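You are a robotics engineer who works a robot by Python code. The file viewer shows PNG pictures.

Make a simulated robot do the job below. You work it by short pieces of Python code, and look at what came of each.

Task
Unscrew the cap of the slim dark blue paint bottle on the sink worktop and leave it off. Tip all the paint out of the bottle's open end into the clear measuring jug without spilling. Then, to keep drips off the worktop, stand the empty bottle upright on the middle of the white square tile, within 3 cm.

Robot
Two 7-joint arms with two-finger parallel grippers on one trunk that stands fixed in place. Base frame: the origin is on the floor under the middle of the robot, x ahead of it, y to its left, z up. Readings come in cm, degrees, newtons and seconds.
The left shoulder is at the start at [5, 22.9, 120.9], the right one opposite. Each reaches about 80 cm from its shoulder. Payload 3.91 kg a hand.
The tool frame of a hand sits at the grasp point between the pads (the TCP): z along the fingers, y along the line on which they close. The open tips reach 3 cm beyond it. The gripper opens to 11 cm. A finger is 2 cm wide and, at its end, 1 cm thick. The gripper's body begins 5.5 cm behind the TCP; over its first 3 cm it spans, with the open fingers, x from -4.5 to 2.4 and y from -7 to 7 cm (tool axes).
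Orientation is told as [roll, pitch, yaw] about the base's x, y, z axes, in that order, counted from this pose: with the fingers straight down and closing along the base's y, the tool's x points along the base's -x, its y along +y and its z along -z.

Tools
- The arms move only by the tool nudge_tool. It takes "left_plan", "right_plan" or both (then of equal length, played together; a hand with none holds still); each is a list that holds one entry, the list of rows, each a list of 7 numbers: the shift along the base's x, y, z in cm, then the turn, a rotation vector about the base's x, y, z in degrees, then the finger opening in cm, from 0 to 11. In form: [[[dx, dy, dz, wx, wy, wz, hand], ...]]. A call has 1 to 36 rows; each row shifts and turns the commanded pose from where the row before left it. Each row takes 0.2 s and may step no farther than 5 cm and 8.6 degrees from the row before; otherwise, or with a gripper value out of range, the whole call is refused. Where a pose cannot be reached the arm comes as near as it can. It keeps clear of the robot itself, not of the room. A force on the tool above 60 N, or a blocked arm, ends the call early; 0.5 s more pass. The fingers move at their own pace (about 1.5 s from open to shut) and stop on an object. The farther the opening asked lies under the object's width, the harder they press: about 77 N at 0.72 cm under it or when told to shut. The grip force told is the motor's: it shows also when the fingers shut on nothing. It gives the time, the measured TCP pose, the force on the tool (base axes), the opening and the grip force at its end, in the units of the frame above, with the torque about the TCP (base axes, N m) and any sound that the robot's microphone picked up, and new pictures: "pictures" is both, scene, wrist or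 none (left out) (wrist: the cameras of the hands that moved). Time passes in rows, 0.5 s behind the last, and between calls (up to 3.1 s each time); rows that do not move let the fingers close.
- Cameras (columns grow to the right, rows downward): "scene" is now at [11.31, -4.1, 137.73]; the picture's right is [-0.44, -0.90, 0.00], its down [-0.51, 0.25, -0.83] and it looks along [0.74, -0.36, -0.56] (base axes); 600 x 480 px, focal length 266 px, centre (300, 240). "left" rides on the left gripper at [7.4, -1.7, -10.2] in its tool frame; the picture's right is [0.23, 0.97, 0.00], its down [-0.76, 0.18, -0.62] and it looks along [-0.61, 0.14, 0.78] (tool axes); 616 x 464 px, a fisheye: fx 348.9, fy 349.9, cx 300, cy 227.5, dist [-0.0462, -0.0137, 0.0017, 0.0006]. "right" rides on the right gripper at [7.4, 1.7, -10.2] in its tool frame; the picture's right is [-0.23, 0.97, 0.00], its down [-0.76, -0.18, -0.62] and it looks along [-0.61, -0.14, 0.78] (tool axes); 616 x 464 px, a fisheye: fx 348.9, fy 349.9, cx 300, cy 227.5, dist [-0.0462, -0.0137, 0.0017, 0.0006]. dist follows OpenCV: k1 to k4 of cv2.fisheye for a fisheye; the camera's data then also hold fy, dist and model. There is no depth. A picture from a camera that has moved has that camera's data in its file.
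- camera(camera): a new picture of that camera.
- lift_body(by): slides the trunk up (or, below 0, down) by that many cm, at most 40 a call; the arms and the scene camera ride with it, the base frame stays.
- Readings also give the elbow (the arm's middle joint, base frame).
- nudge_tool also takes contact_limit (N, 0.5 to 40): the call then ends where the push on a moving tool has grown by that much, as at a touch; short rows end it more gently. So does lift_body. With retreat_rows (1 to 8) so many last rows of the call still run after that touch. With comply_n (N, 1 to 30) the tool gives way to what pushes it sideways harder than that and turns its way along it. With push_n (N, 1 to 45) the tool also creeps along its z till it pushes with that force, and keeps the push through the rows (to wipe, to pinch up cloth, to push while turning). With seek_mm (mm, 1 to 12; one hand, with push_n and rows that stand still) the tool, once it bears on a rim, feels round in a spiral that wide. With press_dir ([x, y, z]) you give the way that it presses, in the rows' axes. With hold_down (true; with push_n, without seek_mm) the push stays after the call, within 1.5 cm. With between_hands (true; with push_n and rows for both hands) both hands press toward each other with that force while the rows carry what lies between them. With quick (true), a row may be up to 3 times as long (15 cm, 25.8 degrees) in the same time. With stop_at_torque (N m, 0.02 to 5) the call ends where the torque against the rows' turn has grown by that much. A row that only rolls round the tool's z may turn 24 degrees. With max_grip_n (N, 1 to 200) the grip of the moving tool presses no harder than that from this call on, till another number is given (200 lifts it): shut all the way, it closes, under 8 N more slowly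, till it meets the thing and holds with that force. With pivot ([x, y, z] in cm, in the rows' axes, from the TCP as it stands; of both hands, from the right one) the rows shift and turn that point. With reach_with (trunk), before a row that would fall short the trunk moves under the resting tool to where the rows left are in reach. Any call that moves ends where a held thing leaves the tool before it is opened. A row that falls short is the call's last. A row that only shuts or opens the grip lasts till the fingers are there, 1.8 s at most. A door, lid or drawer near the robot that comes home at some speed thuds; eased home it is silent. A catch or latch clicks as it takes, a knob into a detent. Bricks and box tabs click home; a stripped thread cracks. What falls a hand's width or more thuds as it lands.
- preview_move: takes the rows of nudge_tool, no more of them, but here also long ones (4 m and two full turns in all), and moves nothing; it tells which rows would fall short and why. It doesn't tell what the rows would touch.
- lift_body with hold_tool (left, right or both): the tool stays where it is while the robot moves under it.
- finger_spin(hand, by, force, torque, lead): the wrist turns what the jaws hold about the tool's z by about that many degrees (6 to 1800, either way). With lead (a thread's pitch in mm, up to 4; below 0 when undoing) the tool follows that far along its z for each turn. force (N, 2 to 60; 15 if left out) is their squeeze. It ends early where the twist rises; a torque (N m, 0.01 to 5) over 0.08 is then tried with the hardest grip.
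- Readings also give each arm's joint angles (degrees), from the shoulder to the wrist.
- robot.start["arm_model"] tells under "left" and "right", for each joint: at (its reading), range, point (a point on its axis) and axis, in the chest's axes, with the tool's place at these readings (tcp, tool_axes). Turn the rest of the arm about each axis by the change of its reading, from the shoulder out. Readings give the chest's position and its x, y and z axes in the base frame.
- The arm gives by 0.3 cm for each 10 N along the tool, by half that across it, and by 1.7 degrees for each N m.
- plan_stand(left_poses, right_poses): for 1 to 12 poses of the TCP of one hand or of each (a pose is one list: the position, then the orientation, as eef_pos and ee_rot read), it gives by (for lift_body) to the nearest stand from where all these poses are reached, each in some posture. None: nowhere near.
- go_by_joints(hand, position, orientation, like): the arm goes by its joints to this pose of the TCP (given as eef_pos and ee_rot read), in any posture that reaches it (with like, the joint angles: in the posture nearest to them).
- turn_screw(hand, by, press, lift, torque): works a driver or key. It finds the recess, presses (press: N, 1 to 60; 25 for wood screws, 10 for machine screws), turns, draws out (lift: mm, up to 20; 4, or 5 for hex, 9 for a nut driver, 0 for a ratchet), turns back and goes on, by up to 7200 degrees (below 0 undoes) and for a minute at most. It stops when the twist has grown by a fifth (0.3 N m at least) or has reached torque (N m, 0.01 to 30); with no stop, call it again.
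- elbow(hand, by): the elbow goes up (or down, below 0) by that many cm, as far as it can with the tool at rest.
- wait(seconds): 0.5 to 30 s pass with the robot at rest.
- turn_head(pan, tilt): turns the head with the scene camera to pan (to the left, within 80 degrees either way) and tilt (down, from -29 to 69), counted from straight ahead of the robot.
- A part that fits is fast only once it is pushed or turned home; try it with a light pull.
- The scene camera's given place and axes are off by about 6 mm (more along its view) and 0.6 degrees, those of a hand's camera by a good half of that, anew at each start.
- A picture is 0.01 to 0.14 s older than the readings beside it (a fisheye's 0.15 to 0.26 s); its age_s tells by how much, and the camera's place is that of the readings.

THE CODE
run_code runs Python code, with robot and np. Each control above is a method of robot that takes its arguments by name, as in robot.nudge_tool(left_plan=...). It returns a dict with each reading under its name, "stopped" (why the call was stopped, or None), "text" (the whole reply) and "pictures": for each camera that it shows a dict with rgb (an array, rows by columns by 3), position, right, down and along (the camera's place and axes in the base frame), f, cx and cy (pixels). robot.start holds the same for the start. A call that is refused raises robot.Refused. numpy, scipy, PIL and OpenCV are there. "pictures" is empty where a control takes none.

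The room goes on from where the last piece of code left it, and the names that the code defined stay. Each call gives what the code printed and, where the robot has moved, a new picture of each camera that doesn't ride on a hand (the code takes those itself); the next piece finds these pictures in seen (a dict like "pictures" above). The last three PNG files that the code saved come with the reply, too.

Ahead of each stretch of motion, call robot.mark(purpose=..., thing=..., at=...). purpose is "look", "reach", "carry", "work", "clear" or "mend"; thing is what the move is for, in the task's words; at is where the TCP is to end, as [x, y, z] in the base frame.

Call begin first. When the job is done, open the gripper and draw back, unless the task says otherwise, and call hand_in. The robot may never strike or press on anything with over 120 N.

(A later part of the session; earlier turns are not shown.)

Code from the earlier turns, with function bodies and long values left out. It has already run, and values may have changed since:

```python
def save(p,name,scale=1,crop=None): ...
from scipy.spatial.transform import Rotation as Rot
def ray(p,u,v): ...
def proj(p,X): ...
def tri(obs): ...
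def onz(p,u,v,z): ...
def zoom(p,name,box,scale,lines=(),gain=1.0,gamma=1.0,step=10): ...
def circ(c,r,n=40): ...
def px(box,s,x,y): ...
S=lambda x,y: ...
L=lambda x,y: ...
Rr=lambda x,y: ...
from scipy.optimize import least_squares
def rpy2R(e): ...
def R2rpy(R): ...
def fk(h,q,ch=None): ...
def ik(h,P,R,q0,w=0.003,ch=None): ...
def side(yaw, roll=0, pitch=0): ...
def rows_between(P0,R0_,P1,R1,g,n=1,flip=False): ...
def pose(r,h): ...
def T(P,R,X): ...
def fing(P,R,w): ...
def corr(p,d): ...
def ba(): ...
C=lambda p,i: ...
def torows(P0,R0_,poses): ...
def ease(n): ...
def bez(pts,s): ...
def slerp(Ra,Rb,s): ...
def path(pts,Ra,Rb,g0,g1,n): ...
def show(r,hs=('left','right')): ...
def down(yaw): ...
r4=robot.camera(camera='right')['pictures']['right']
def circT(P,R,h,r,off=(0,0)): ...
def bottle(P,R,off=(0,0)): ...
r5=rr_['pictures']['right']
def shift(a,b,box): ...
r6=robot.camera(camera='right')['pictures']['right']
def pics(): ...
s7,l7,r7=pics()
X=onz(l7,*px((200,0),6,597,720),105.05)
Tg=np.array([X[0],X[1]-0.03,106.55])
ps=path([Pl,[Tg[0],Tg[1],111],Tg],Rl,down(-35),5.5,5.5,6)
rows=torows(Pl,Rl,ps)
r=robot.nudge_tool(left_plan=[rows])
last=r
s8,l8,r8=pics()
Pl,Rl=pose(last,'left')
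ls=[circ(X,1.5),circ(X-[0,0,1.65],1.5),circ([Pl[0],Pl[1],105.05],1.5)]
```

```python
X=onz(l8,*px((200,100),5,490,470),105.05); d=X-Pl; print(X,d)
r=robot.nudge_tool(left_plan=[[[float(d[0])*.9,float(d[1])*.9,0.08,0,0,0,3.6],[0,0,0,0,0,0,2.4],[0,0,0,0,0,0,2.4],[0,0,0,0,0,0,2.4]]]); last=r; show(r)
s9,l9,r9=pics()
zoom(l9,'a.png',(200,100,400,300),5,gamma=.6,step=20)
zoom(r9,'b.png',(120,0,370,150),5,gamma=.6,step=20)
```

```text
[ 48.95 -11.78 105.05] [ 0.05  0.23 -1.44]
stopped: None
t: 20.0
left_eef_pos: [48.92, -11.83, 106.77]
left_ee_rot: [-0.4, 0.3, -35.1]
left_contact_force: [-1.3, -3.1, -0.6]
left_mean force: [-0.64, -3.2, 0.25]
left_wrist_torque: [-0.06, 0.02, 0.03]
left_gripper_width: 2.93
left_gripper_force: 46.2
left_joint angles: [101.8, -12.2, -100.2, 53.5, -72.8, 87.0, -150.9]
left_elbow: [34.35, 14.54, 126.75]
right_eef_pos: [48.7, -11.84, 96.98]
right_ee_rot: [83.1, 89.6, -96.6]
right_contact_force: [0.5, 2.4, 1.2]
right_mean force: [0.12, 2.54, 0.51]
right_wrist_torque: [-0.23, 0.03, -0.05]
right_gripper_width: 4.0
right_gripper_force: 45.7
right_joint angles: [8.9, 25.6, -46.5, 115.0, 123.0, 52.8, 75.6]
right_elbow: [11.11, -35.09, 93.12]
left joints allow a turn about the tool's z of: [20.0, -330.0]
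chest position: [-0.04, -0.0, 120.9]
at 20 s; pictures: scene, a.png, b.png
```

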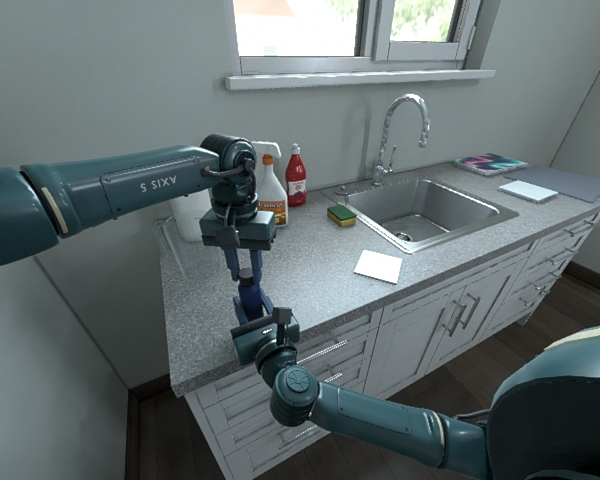

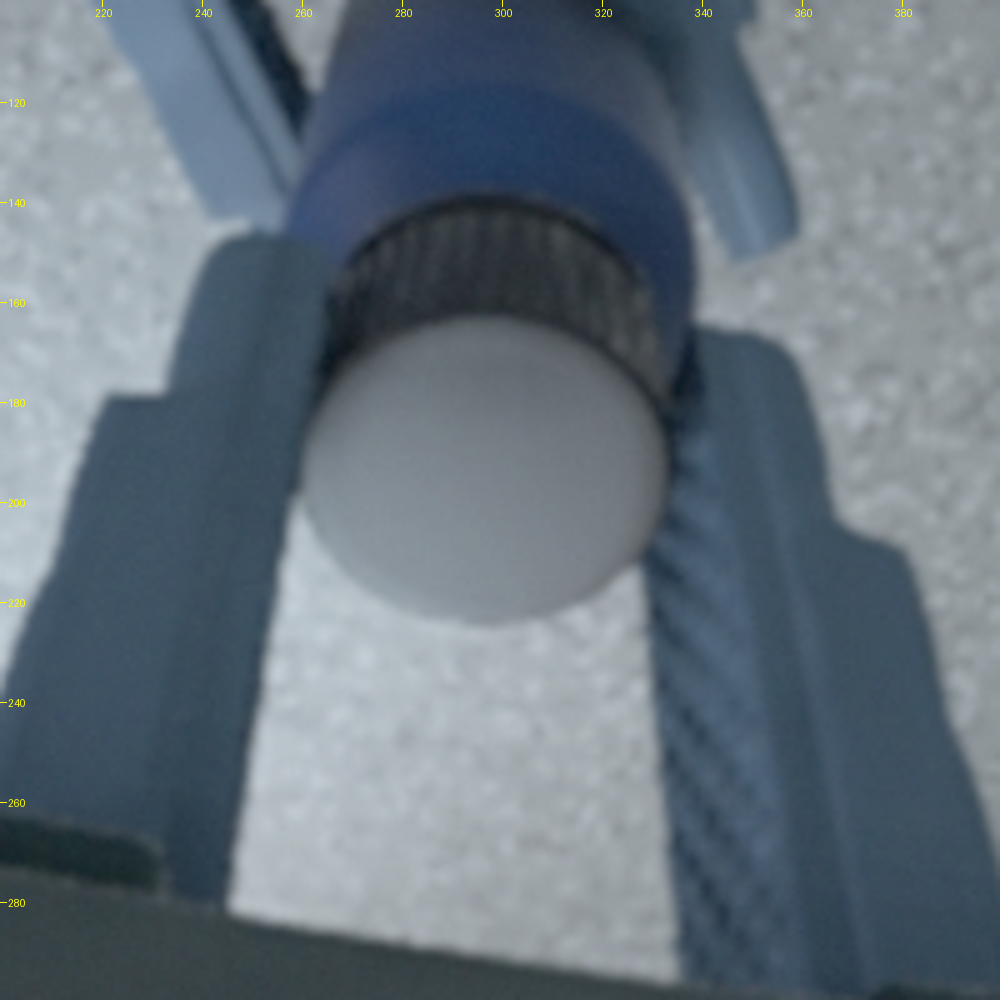

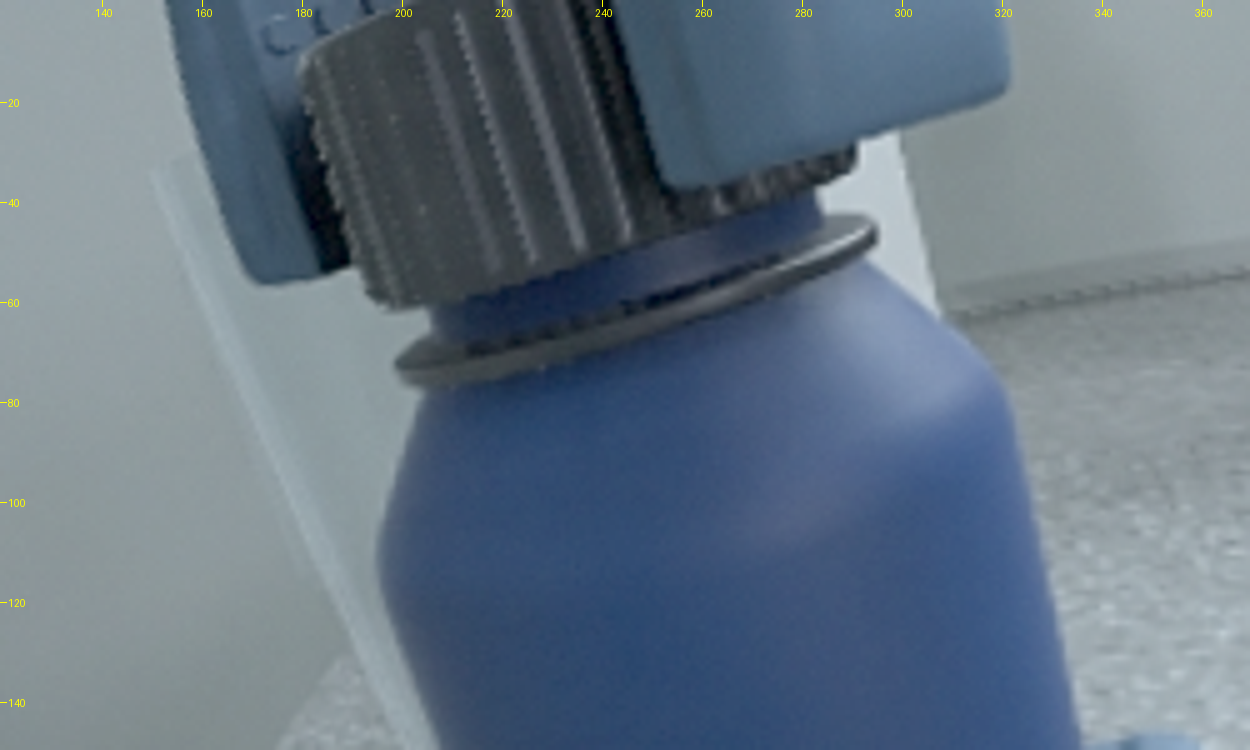

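```python
robot.mark(purpose='work',thing='cap of the paint bottle',at=[48.9,-11.95,107.1])
rows=[[-0.03,-0.15,0,0,0,4,2.4]]+[[0,0,0.3*a/360,0,0,a,2.4] for a in (6,8,10,12,15,15)]
r=robot.nudge_tool(left_plan=[rows],stop_at_torque=2.0); last=r; show(r)
s10,l10,r10=pics()
zoom(l10,'a.png',(200,100,400,300),5,gamma=.6,step=20)
zoom(r10,'b.png',(120,0,370,150),5,gamma=.6,step=20)
```

```text
stopped: None
t: 21.9
left_eef_pos: [48.89, -11.93, 106.68]
left_ee_rot: [-0.3, 0.6, 35.1]
left_contact_force: [0.4, -3.5, 0.2]
left_wrist_torque: [-0.07, 0.03, -0.06]
left_gripper_width: 2.93
left_gripper_force: 46.7
left_joint angles: [104.7, -12.7, -105.1, 53.7, -66.9, 83.9, -81.8]
left_elbow: [34.2, 14.49, 127.8]
right_eef_pos: [48.7, -11.86, 96.97]
right_ee_rot: [91.8, 89.8, -88.1]
right_contact_force: [0.0, 3.6, 1.1]
right_wrist_torque: [-0.22, -0.03, 0.07]
right_gripper_width: 4.0
right_gripper_force: 46.1
right_joint angles: [8.8, 25.6, -46.4, 115.1, 123.0, 52.9, 75.7]
right_elbow: [10.92, -34.91, 92.66]
left joints allow a turn about the tool's z of: [90.0, -260.0]
chest position: [0.1, -0.06, 120.91]
at 22 s; pictures: scene, a.png, b.png
```

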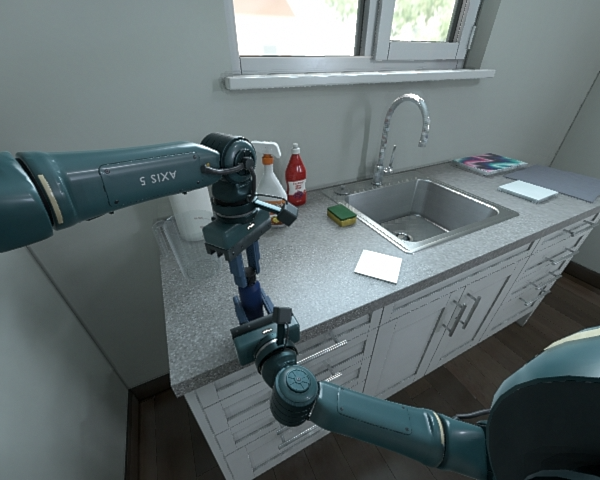

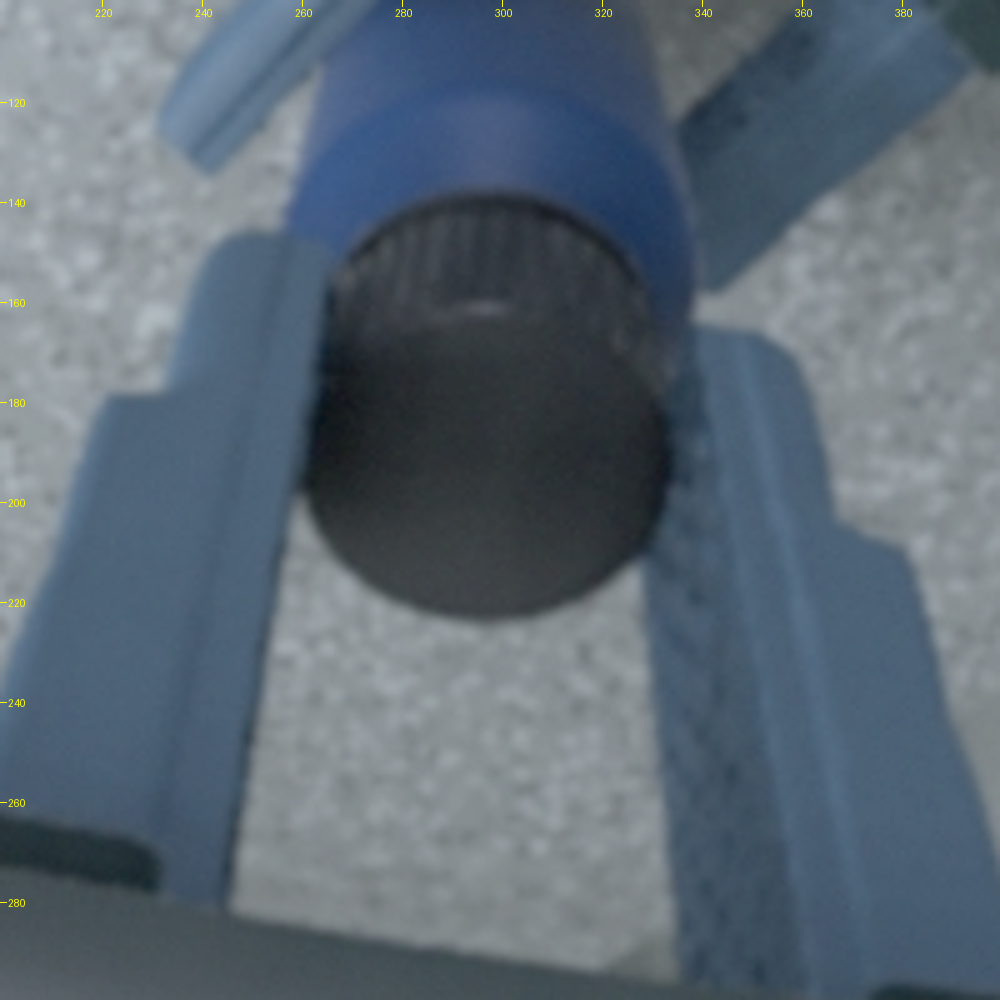

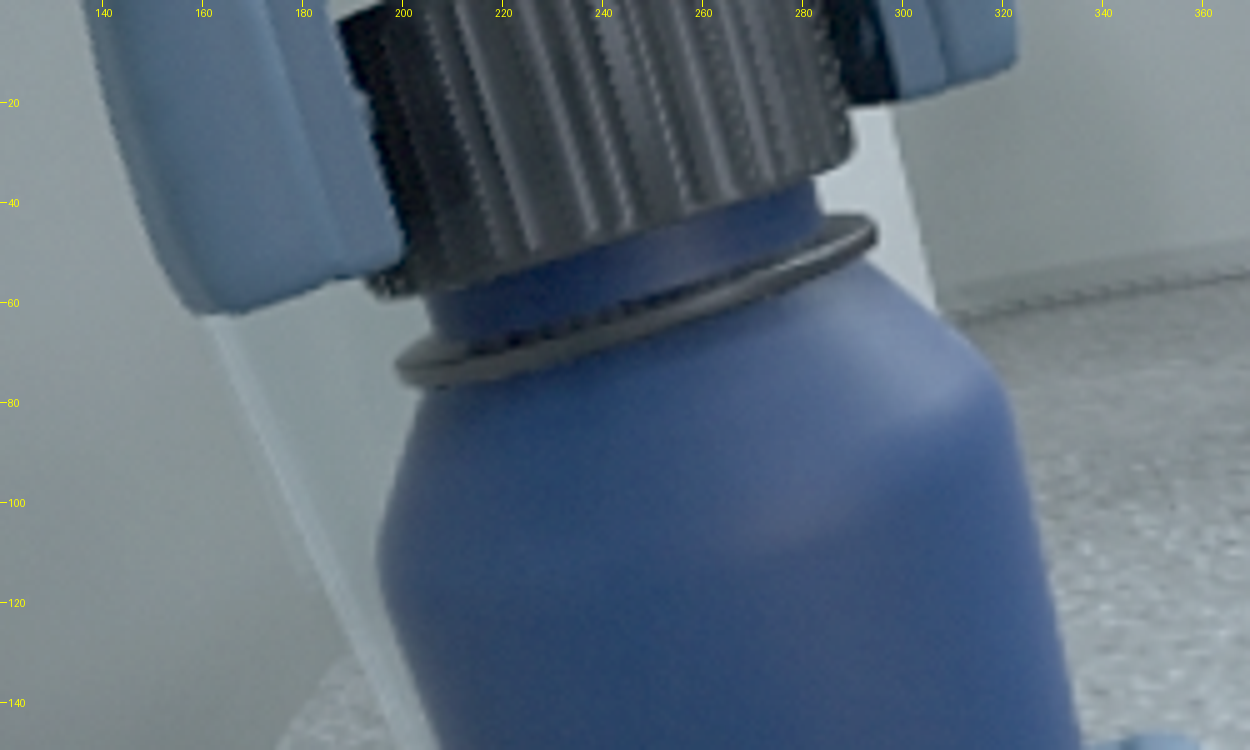

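```python
angs=[14,20,22,22,22,22,22,22,22,22,20,14]
rows=[[0,-0.15 if i==0 else 0,0.35*a/360+(0.05 if i>=8 else 0),0,0,a,2.4] for i,a in enumerate(angs)]
print(sum(angs),robot.preview_move(left_plan=[rows])['text'])
r=robot.nudge_tool(left_plan=[rows],stop_at_torque=1.5); last=r; show(r)
s11,l11,r11=pics()
zoom(l11,'a.png',(200,100,400,300),5,gamma=.6,step=20)
zoom(r11,'b.png',(120,0,370,150),5,gamma=.6,step=20)
```

```text
244 every row is in reach
stopped: None
t: 24.7
left_eef_pos: [49.14, -11.96, 107.21]
left_ee_rot: [-0.1, 0.3, -80.9]
left_contact_force: [0.9, 0.8, 0.4]
left_wrist_torque: [0.06, -0.02, 0.03]
left_gripper_width: 2.93
left_gripper_force: 46.2
left_joint angles: [113.3, -17.0, -121.2, 52.6, -48.2, 77.2, 157.2]
left_elbow: [32.23, 12.25, 131.46]
right_eef_pos: [48.65, -12.0, 96.81]
right_ee_rot: [-77.1, 89.9, 103.1]
right_contact_force: [-0.9, -1.2, 0.9]
right_wrist_torque: [0.01, 0.0, -0.01]
right_gripper_width: 4.0
right_gripper_force: 46.0
right_joint angles: [8.6, 25.6, -46.4, 114.8, 122.7, 52.6, 76.4]
right_elbow: [10.66, -35.09, 93.01]
left joints allow a turn about the tool's z of: [330.0, -20.0]
chest position: [0.08, 0.05, 121.05]
at 25 s; pictures: scene, a.png, b.png
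```

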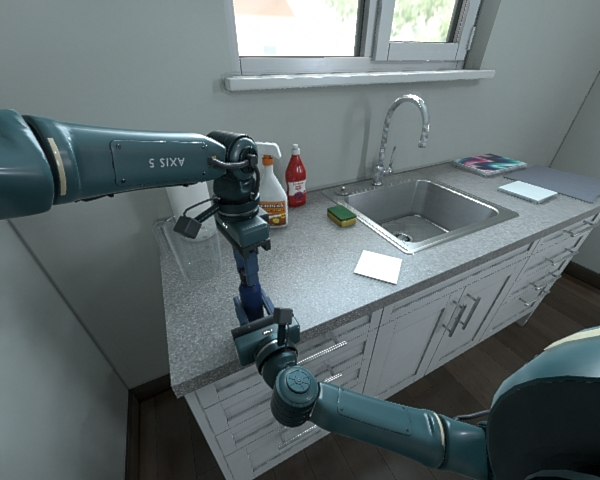

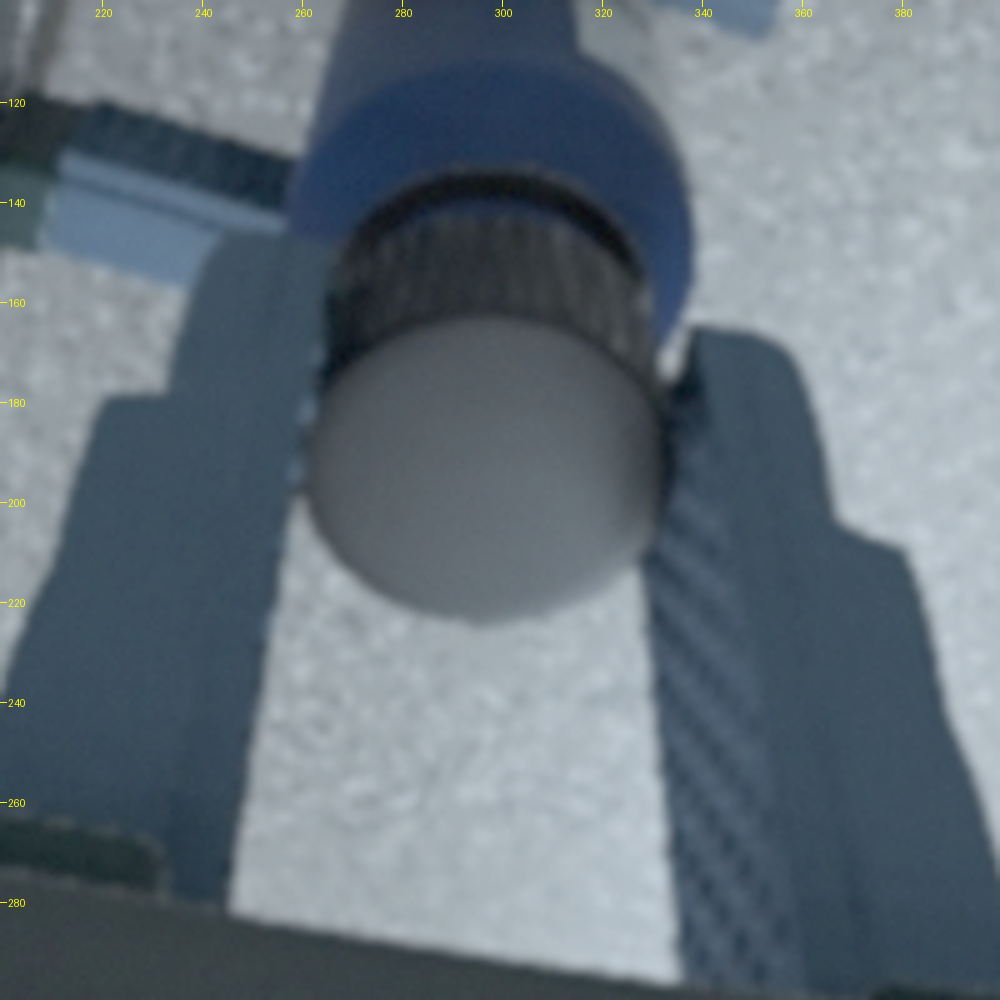

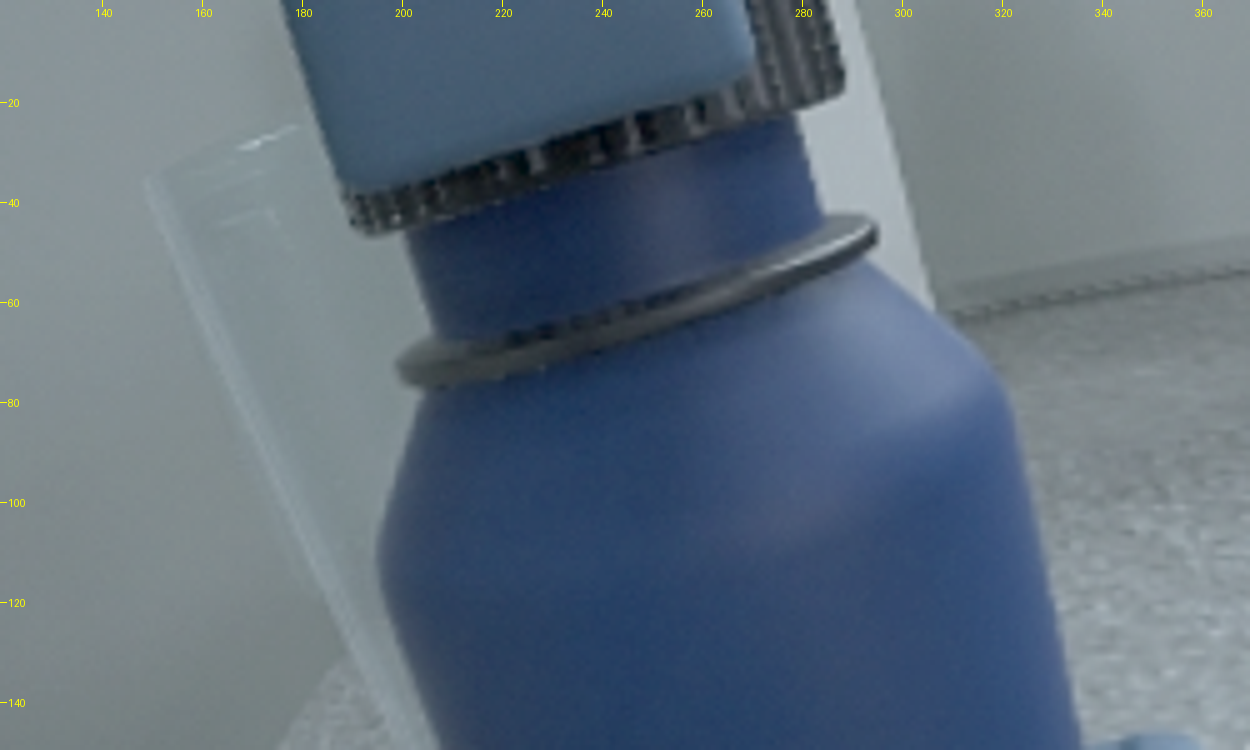

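```python
robot.mark(purpose='carry',thing='cap of the paint bottle',at=[54,-2,93.8])
r=robot.nudge_tool(left_plan=[[[0,0,d,0,0,0,2.4] for d in (0.3,0.45,0.5,0.5,0.5)]],contact_limit=7); last=r; show(r)
s12,l12,r12=pics()
zoom(l12,'a.png',(0,0,616,464),2,gamma=.6,step=50)
zoom(r12,'b.png',(120,0,370,150),5,gamma=.6,step=20)
```

```text
stopped: None
t: 26.0
left_eef_pos: [48.88, -11.91, 109.4]
left_ee_rot: [-0.1, 0.3, -81.1]
left_contact_force: [-0.4, 0.7, 0.7]
left_wrist_torque: [0.0, 0.0, -0.01]
left_gripper_width: 2.93
left_gripper_force: 46.5
left_joint angles: [115.1, -16.9, -119.9, 51.6, -47.4, 79.7, 156.6]
left_elbow: [31.84, 12.18, 132.59]
right_eef_pos: [48.65, -11.99, 96.81]
right_ee_rot: [-83.0, 90.0, 97.2]
right_contact_force: [0.6, -0.1, 0.9]
right_wrist_torque: [0.0, 0.04, -0.01]
right_gripper_width: 4.0
right_gripper_force: 45.6
right_joint angles: [8.6, 25.6, -46.4, 114.8, 122.7, 52.6, 76.4]
right_elbow: [10.66, -35.09, 93.01]
left joints allow a turn about the tool's z of: [330.0, -20.0]
chest position: [0.08, 0.05, 121.05]
at 26 s; pictures: scene, a.png, b.png
```

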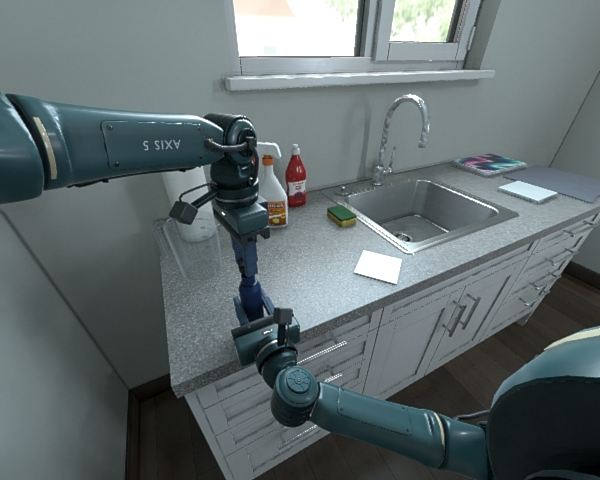

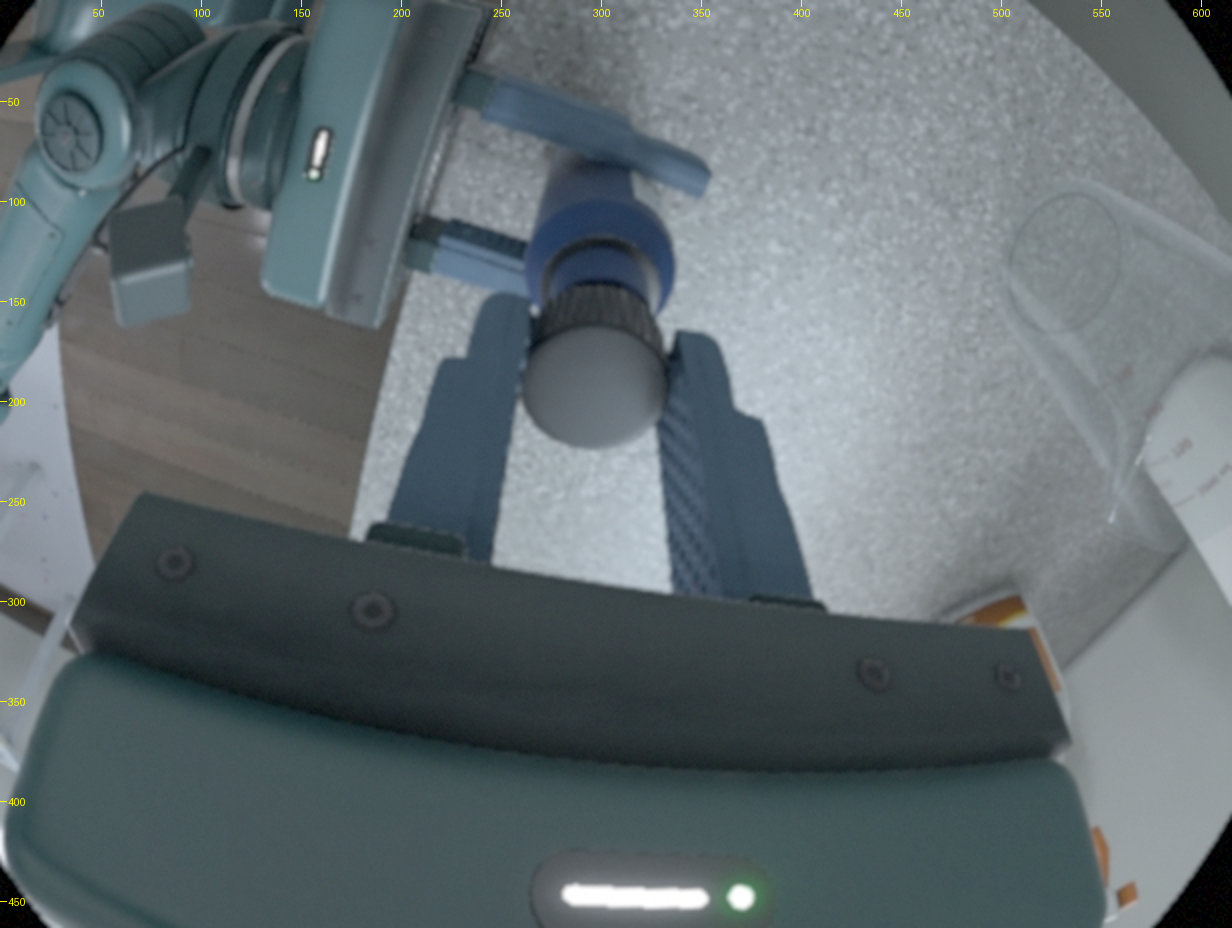

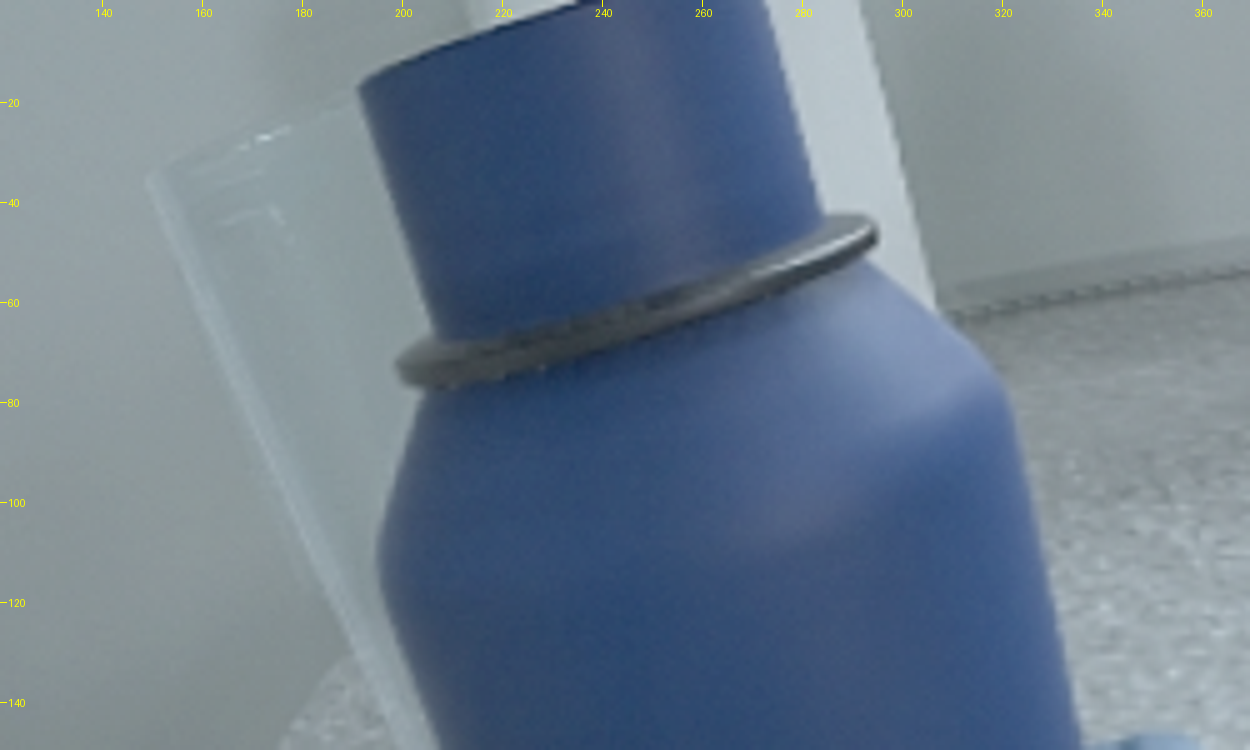

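```python
Pl,Rl=pose(last,'left')
Tg=np.array([54,-1.5,94.8])
ps=path([Pl,Pl+[3,6,2],[54,-1.5,109],Tg],Rl,down(-86),2.4,2.4,11)
print(np.array([p[0] for p in ps]))
rows=torows(Pl,Rl,ps)
pv=robot.preview_move(left_plan=[rows])['text']; print(pv)
if pv.startswith('every'):
    robot.mark(purpose='carry',thing='cap of the paint bottle',at=[54,-1.5,94.0])
    r=robot.nudge_tool(left_plan=[rows]); show(r,['left'])
    r=robot.nudge_tool(left_plan=[[[0,0,-d,0,0,0,2.4] for d in (0.3,0.25,0.2,0.15,0.15,0.15,0.15)]],contact_limit=3); last=r; show(r,['left'])
    s13,l13,r13=pics()
    zoom(l13,'a.png',(0,0,616,464),2,gamma=.6,step=50)
    zoom(s13,'b.png',(140,190,300,360),6,gamma=.7,step=20)
```

```text
[[ 49.39 -10.9  109.7 ]
 [ 50.04  -9.58 109.95]
 [ 50.78  -8.09 109.99]
 [ 51.53  -6.56 109.67]
 [ 52.24  -5.11 108.82]
 [ 52.86  -3.85 107.37]
 [ 53.34  -2.86 105.31]
 [ 53.69  -2.15 102.75]
 [ 53.89  -1.73  99.91]
 [ 53.98  -1.54  97.12]
 [ 54.    -1.5   94.8 ]]
every row is in reach
stopped: None
t: 28.6
left_eef_pos: [54.09, -1.57, 94.65]
left_ee_rot: [-0.1, -0.2, -86.1]
left_contact_force: [-0.1, -0.8, -0.4]
left_wrist_torque: [0.01, -0.01, -0.02]
left_gripper_width: 2.93
left_gripper_force: 46.8
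left_joint angles: [100.6, -4.5, -128.2, 57.8, -57.3, 64.7, 145.1]
left_elbow: [35.35, 18.89, 125.62]
left joints allow a turn about the tool's z of: [320.0, -30.0]
chest position: [0.08, 0.05, 121.06]
stopped: stopped in row 4 (left hand): the force on the tool changed by as much as was asked; the commanded pose now lies on the row's line, as far along as the tool got
t: 29.9
left_eef_pos: [54.04, -1.54, 94.29]
left_ee_rot: [-0.1, -0.2, -86.1]
left_contact_force: [0.4, 0.1, 0.1]
left_wrist_torque: [-0.01, 0.03, -0.02]
left_gripper_width: 2.93
left_gripper_force: 46.9
left_joint angles: [100.1, -4.6, -128.4, 57.4, -57.5, 64.5, 145.0]
left_elbow: [35.45, 18.75, 125.25]
left joints allow a turn about the tool's z of: [320.0, -30.0]
chest position: [0.08, 0.05, 121.05]
stopped in row 4 (left hand): the force on the tool changed by as much as was asked; the commanded pose now lies on the row's line, as far along as the tool got
at 30 s; pictures: scene, a.png, b.png
```

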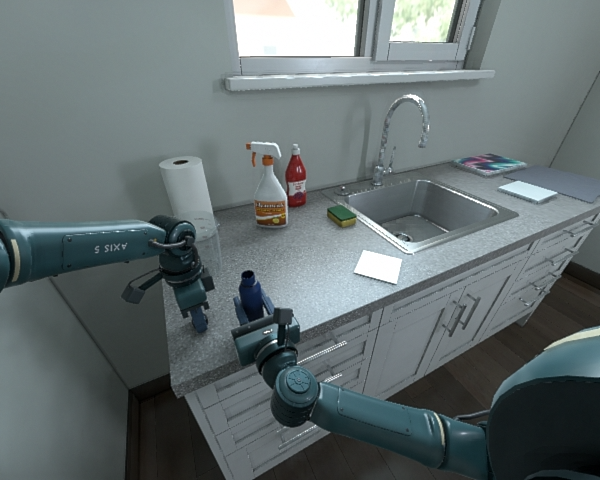

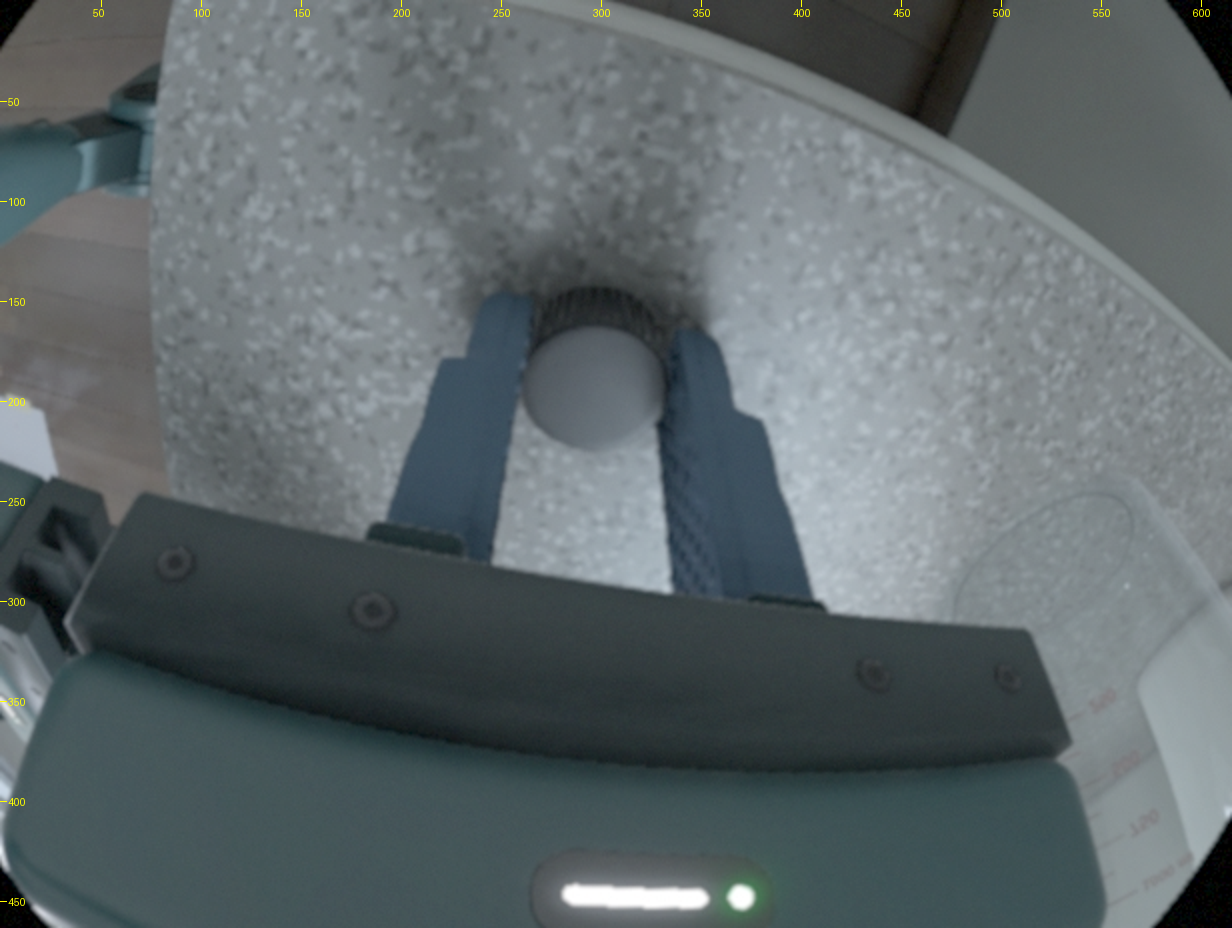

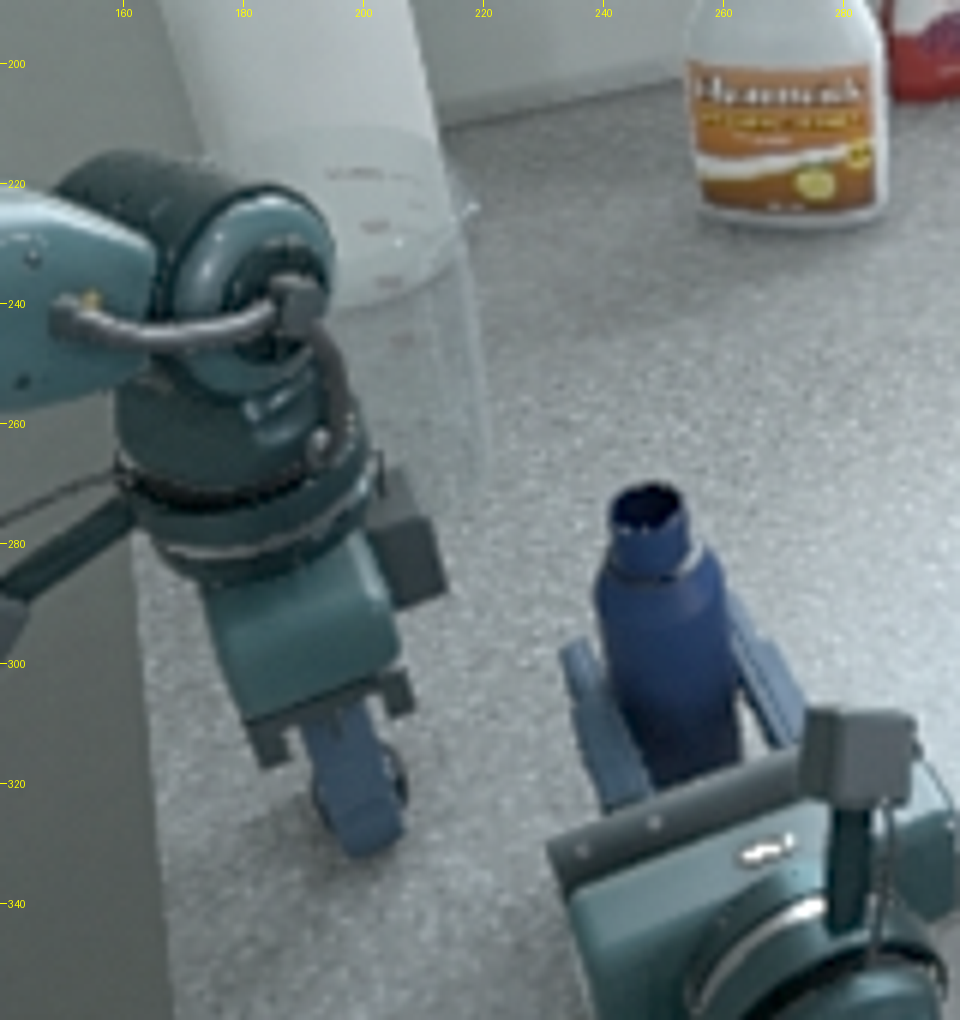

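```python
Pl,Rl=pose(last,'left')
Tg=np.array([58,7,119.]); Rt=Rot.from_euler('z',-55,degrees=True).as_matrix()@rpy2R([0,-28,0])
print(Rt)
n=12
ps=[(Pl,Rl,4.6)]
for i,s in enumerate(ease(n)):
    P_=bez([Pl,Pl+[0,0,12],[55,4,114],Tg],s); k=np.clip((s-.15)/.85,0,1)
    ps.append((P_,slerp(Rl,Rt,k),4.6 if i<4 else min(11,4.6+(i-3)*.8)))
q=np.array(last['left_joint angles'])
for P_,R_,g in ps:
    q,e=ik('left',P_,R_,q); print(P_,round(g,1),q.round(0),fk('left',q)[2][3])
rows=torows(Pl,Rl,ps)
pv=robot.preview_move(left_plan=[rows])['text']; print(pv)
```

```text
[[-0.51  0.82  0.27]
 [ 0.72  0.57 -0.38]
 [-0.47  0.   -0.88]]
[54.04 -1.54 94.29] 4.6 [ 100.   -4. -128.   58.  -57.   64.  145.] [ 35.46  18.93 125.19]
[54.05 -1.5  96.11] 4.6 [ 102.   -4. -127.   59.  -57.   66.  145.] [ 35.31  19.23 126.31]
[54.08 -1.31 98.44] 4.6 [ 105.   -3. -126.   60.  -56.   68.  145.] [ 35.08  19.66 127.68]
[ 54.17  -0.92 101.08] 4.6 [ 108.   -1. -125.   62.  -55.   68.  147.] [ 34.75  20.86 129.37]
[ 54.32  -0.29 103.87] 4.6 [ 111.    3. -124.   66.  -54.   67.  149.] [ 34.26  22.61 131.12]
[ 54.56   0.57 106.64] 5.4 [ 114.    6. -123.   69.  -53.   66.  152.] [ 33.62  24.48 132.69]
[ 54.89   1.6  109.27] 6.2 [ 117.   10. -122.   71.  -52.   65.  155.] [ 32.87  26.36 133.99]
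[ 55.33   2.74 111.68] 7.0 [ 120.   13. -121.   73.  -51.   64.  157.] [ 32.09  28.13 135.01]
[ 55.84   3.87 113.8 ] 7.8 [ 121.   16. -121.   74.  -50.   62.  159.] [ 31.34  29.7  135.74]
[ 56.42   4.93 115.6 ] 8.6 [ 123.   18. -121.   75.  -49.   61.  161.] [ 30.67  31.   136.24]
[ 57.     5.82 117.07] 9.4 [ 124.   20. -120.   75.  -49.   60.  163.] [ 30.14  32.   136.55]
[ 57.55   6.52 118.21] 10.2 [ 125.   22. -120.   75.  -48.   59.  164.] [ 29.76  32.72 136.72]
[ 58.   7. 119.] 11 [ 125.   23. -120.   75.  -48.   59.  165.] [ 29.5   33.19 136.82]
every row is in reach
at 30 s; pictures: scene
```

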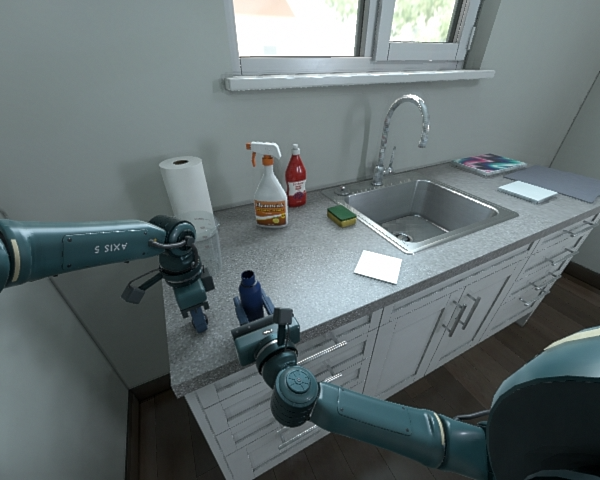

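```python
Tg=np.array([62,10,121.]); Rt=Rot.from_euler('z',-62,degrees=True).as_matrix()@rpy2R([0,-24,0])
n=12
ps=[(Pl,Rl,4.6)]
for i,s in enumerate(ease(n)):
    P_=bez([Pl,Pl+[0,0,13],[57,5,116],Tg],s); k=np.clip((s-.15)/.85,0,1)
    ps.append((P_,slerp(Rl,Rt,k),4.6 if i<4 else min(11,4.6+(i-3)*.8)))
q=np.array(last['left_joint angles']); ey=[]
for P_,R_,g in ps:
    q,e=ik('left',P_,R_,q); ey.append(fk('left',q)[2][3][1])
print(q,max(ey))
rows=torows(Pl,Rl,ps)
pv=robot.preview_move(left_plan=[rows])['text']; print(pv)
if pv.startswith('every') and max(ey)<31.5:
    robot.mark(purpose='clear',thing='cap of the paint bottle',at=Tg.tolist())
    r=robot.nudge_tool(left_plan=[rows]); last=r; show(r)
    s14,l14,r14=pics()
    J=[circ([72.3,-5.1,90.9],4.7),circ([72.3,-5.1,105.4],5.9)]
    zoom(l14,'a.png',(0,0,616,464),2,gamma=.6,step=50)
    zoom(l14,'b.png',(180,20,440,260),4,J,gamma=.8,step=20)
```

```text
[ 119.47   16.98 -116.79   52.23  -44.63   74.29  146.54] 30.193830717520523
every row is in reach
stopped: None
t: 33.1
left_eef_pos: [62.08, 10.01, 121.02]
left_ee_rot: [-0.2, -23.8, -61.7]
left_contact_force: [-0.4, -0.3, 0.0]
left_wrist_torque: [0.01, -0.02, 0.02]
left_gripper_width: 11.0
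left_gripper_force: 0.0
left_joint angles: [118.9, 17.1, -115.9, 52.2, -45.6, 74.4, 147.0]
left_elbow: [31.85, 30.13, 134.95]
right_eef_pos: [48.64, -11.99, 96.81]
right_ee_rot: [-49.4, 90.0, 130.8]
right_contact_force: [-0.4, -0.5, -0.3]
right_wrist_torque: [-0.06, -0.01, 0.0]
right_gripper_width: 4.0
right_gripper_force: 46.0
right_joint angles: [8.6, 25.6, -46.3, 114.8, 122.7, 52.6, 76.4]
right_elbow: [10.66, -35.09, 93.01]
left joints allow a turn about the tool's z of: [320.0, -30.0]
chest position: [0.08, 0.07, 121.05]
at 33 s; pictures: scene, a.png, b.png
```

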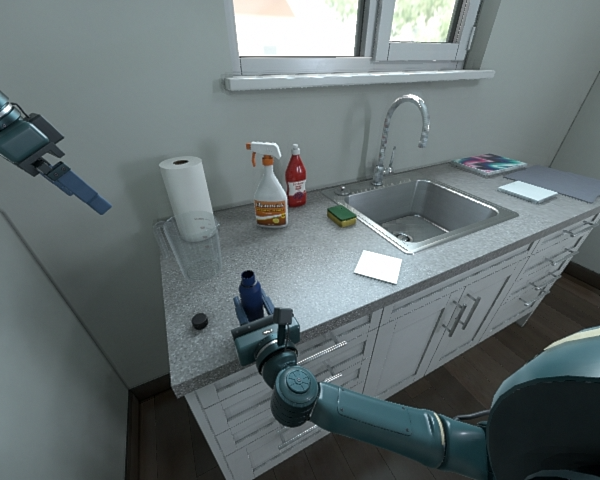

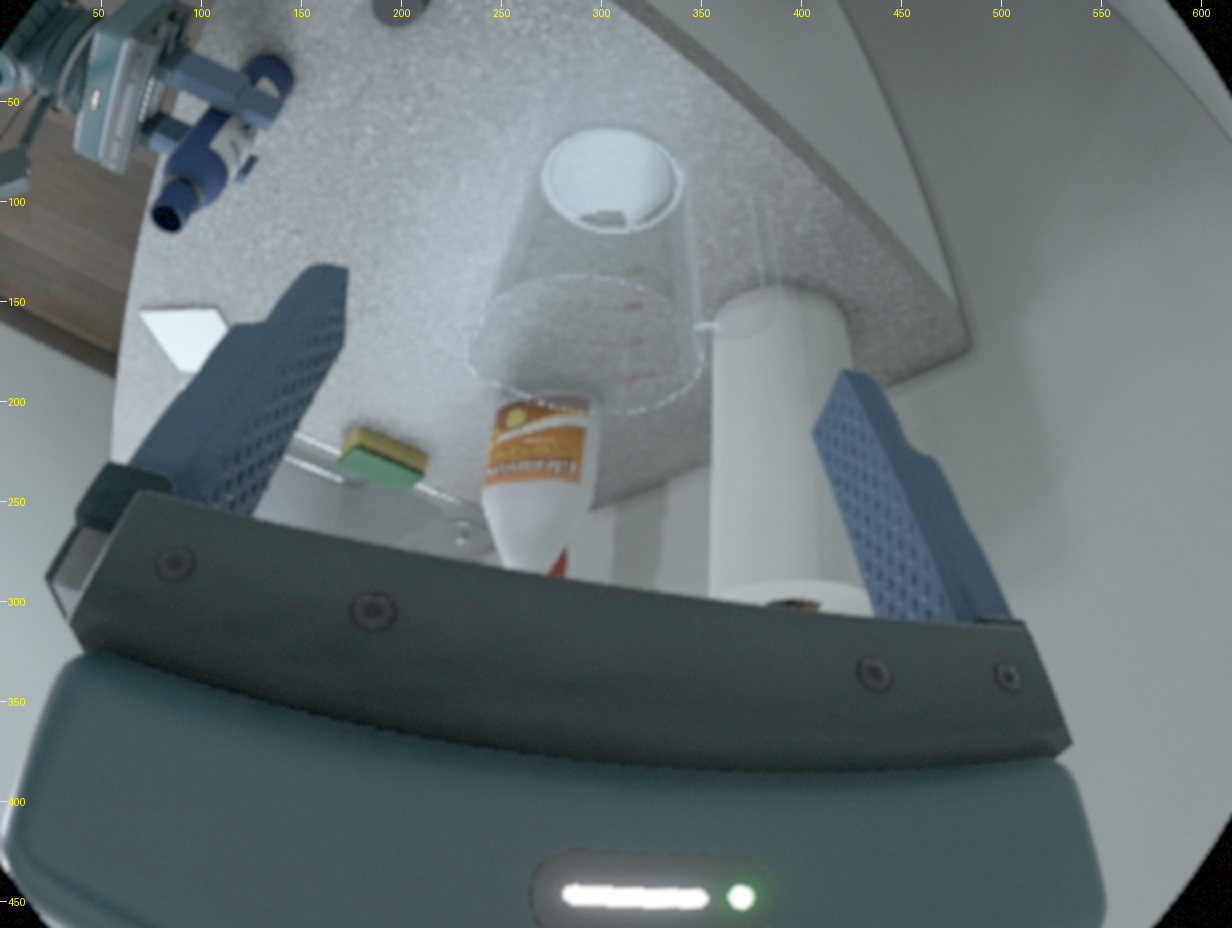

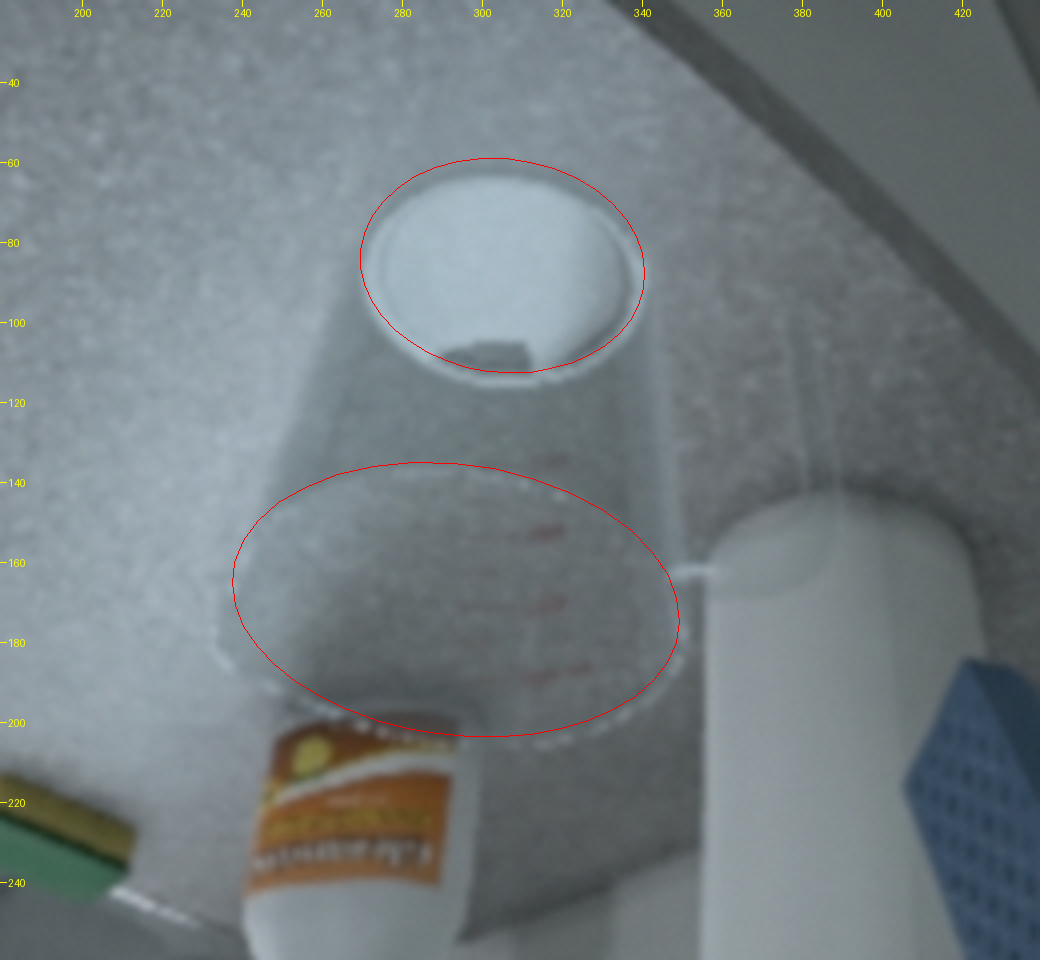

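```python
print('spout',onz(l14,233,181,105.7))
rim=[onz(l14,u,v,105.7) for u,v in((350.5,181),(338,199.5),(316,206),(274,202),(290,138),(320,143.5),(262,142))]
print(np.array(rim))
s=least_squares(lambda x:[np.hypot(p[0]-x[0],p[1]-x[1])-x[2] for p in rim],[72,-5,6]); print(s.x,s.fun)
JC=np.array([72.4,-5.15]); ZR=105.7
SP=onz(l14,233,181,105.7)
def box(x,y,z,st=.5):
    g=np.meshgrid(*[np.linspace(a,b,int((b-a)/st)+2) for a,b in(x,y,z)]);return np.c_[g[0].ravel(),g[1].ravel(),g[2].ravel()]
def cyl(h0,h1,r):
    t=np.linspace(0,2*np.pi,24);return np.vstack([np.c_[h+0*t,r*np.cos(t),.25+r*np.sin(t)] for h in np.arange(h0,h1+.01,.4)])
parts={'bottle':np.vstack([cyl(-6.1,4.9,2.1),cyl(4.9,6.3,1.6),cyl(6.3,8.0,1.25)]),
'fing':np.vstack([box((-1,1),(2,3.1),(0,3)),box((-1,1),(-3.1,-2),(0,3)),box((-1,1),(2,3.9),(-5.5,0.3)),box((-1,1),(-3.9,-2),(-5.5,.3))]),
'body':box((-4.5,2.4),(-7,7),(-13,-5.5),.8),'cam':box((5,10),(-.5,4),(-13,-8.5))}
t=np.linspace(0,2*np.pi,90)
jug=np.vstack([np.c_[JC[0]+(5.95-(ZR-z)*.085)*np.cos(t),JC[1]+(5.95-(ZR-z)*.085)*np.sin(t),z+0*t] for z in np.arange(ZR,91,-1)]+[np.array([SP+(np.r_[JC,ZR]-SP)*k+[0,0,-dz] for k in(0,.08,.16) for dz in(0,1,2)])])
from scipy.spatial import cKDTree
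kd=cKDTree(jug)
def clear(P,R): return {k:round(float(kd.query(T(P,R,v))[0].min()),1) for k,v in parts.items()}
MO=np.array([7.95,0,.25])
def pourpose(th,m,yaw=0):
    R=side(yaw,-th); return np.array(m)-R@MO,R
for th in (30,45,55,65,75,85,95,105,120,135,150,165):
    for z in np.arange(107,122,.5):
        c=clear(*pourpose(th,[72.2,-7.2,z]))
        if min(c.values())>=1.5 and z>108 and pourpose(th,[72.2,-7.2,z])[0][2]>ZR: print(th,z,c); break
```

```text
spout [ 68.28 -10.7  105.7 ]
[[ 76.96  -1.21 105.7 ]
 [ 78.63  -4.7  105.7 ]
 [ 77.94  -7.64 105.7 ]
 [ 74.06 -10.75 105.7 ]
 [ 68.43  -0.72 105.7 ]
 [ 70.83   0.71 105.7 ]
 [ 66.91  -3.03 105.7 ]]
[72.55 -5.03  5.97] [-0.13  0.12  0.02 -0.06 -0.    0.03  0.02]
30 121.5 {'bottle': 2.9, 'fing': 6.1, 'body': 1.6, 'cam': 13.5}
45 118.5 {'bottle': 4.2, 'fing': 3.7, 'body': 1.5, 'cam': 11.0}
55 116.5 {'bottle': 4.5, 'fing': 2.8, 'body': 1.5, 'cam': 9.5}
65 115.5 {'bottle': 5.2, 'fing': 3.3, 'body': 1.7, 'cam': 9.1}
75 110.5 {'bottle': 1.6, 'fing': 1.9, 'body': 1.9, 'cam': 5.3}
85 110.0 {'bottle': 1.9, 'fing': 2.7, 'body': 2.4, 'cam': 4.9}
95 109.0 {'bottle': 1.5, 'fing': 3.4, 'body': 3.0, 'cam': 4.0}
105 108.5 {'bottle': 1.6, 'fing': 3.9, 'body': 3.4, 'cam': 3.5}
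120 108.5 {'bottle': 2.6, 'fing': 5.0, 'body': 4.3, 'cam': 3.3}
135 108.5 {'bottle': 3.3, 'fing': 6.2, 'body': 5.4, 'cam': 3.2}
150 108.5 {'bottle': 3.6, 'fing': 7.5, 'body': 6.5, 'cam': 3.2}
165 108.5 {'bottle': 3.7, 'fing': 8.7, 'body': 7.6, 'cam': 3.2}
at 33 s; pictures: none, as the robot has not moved
```

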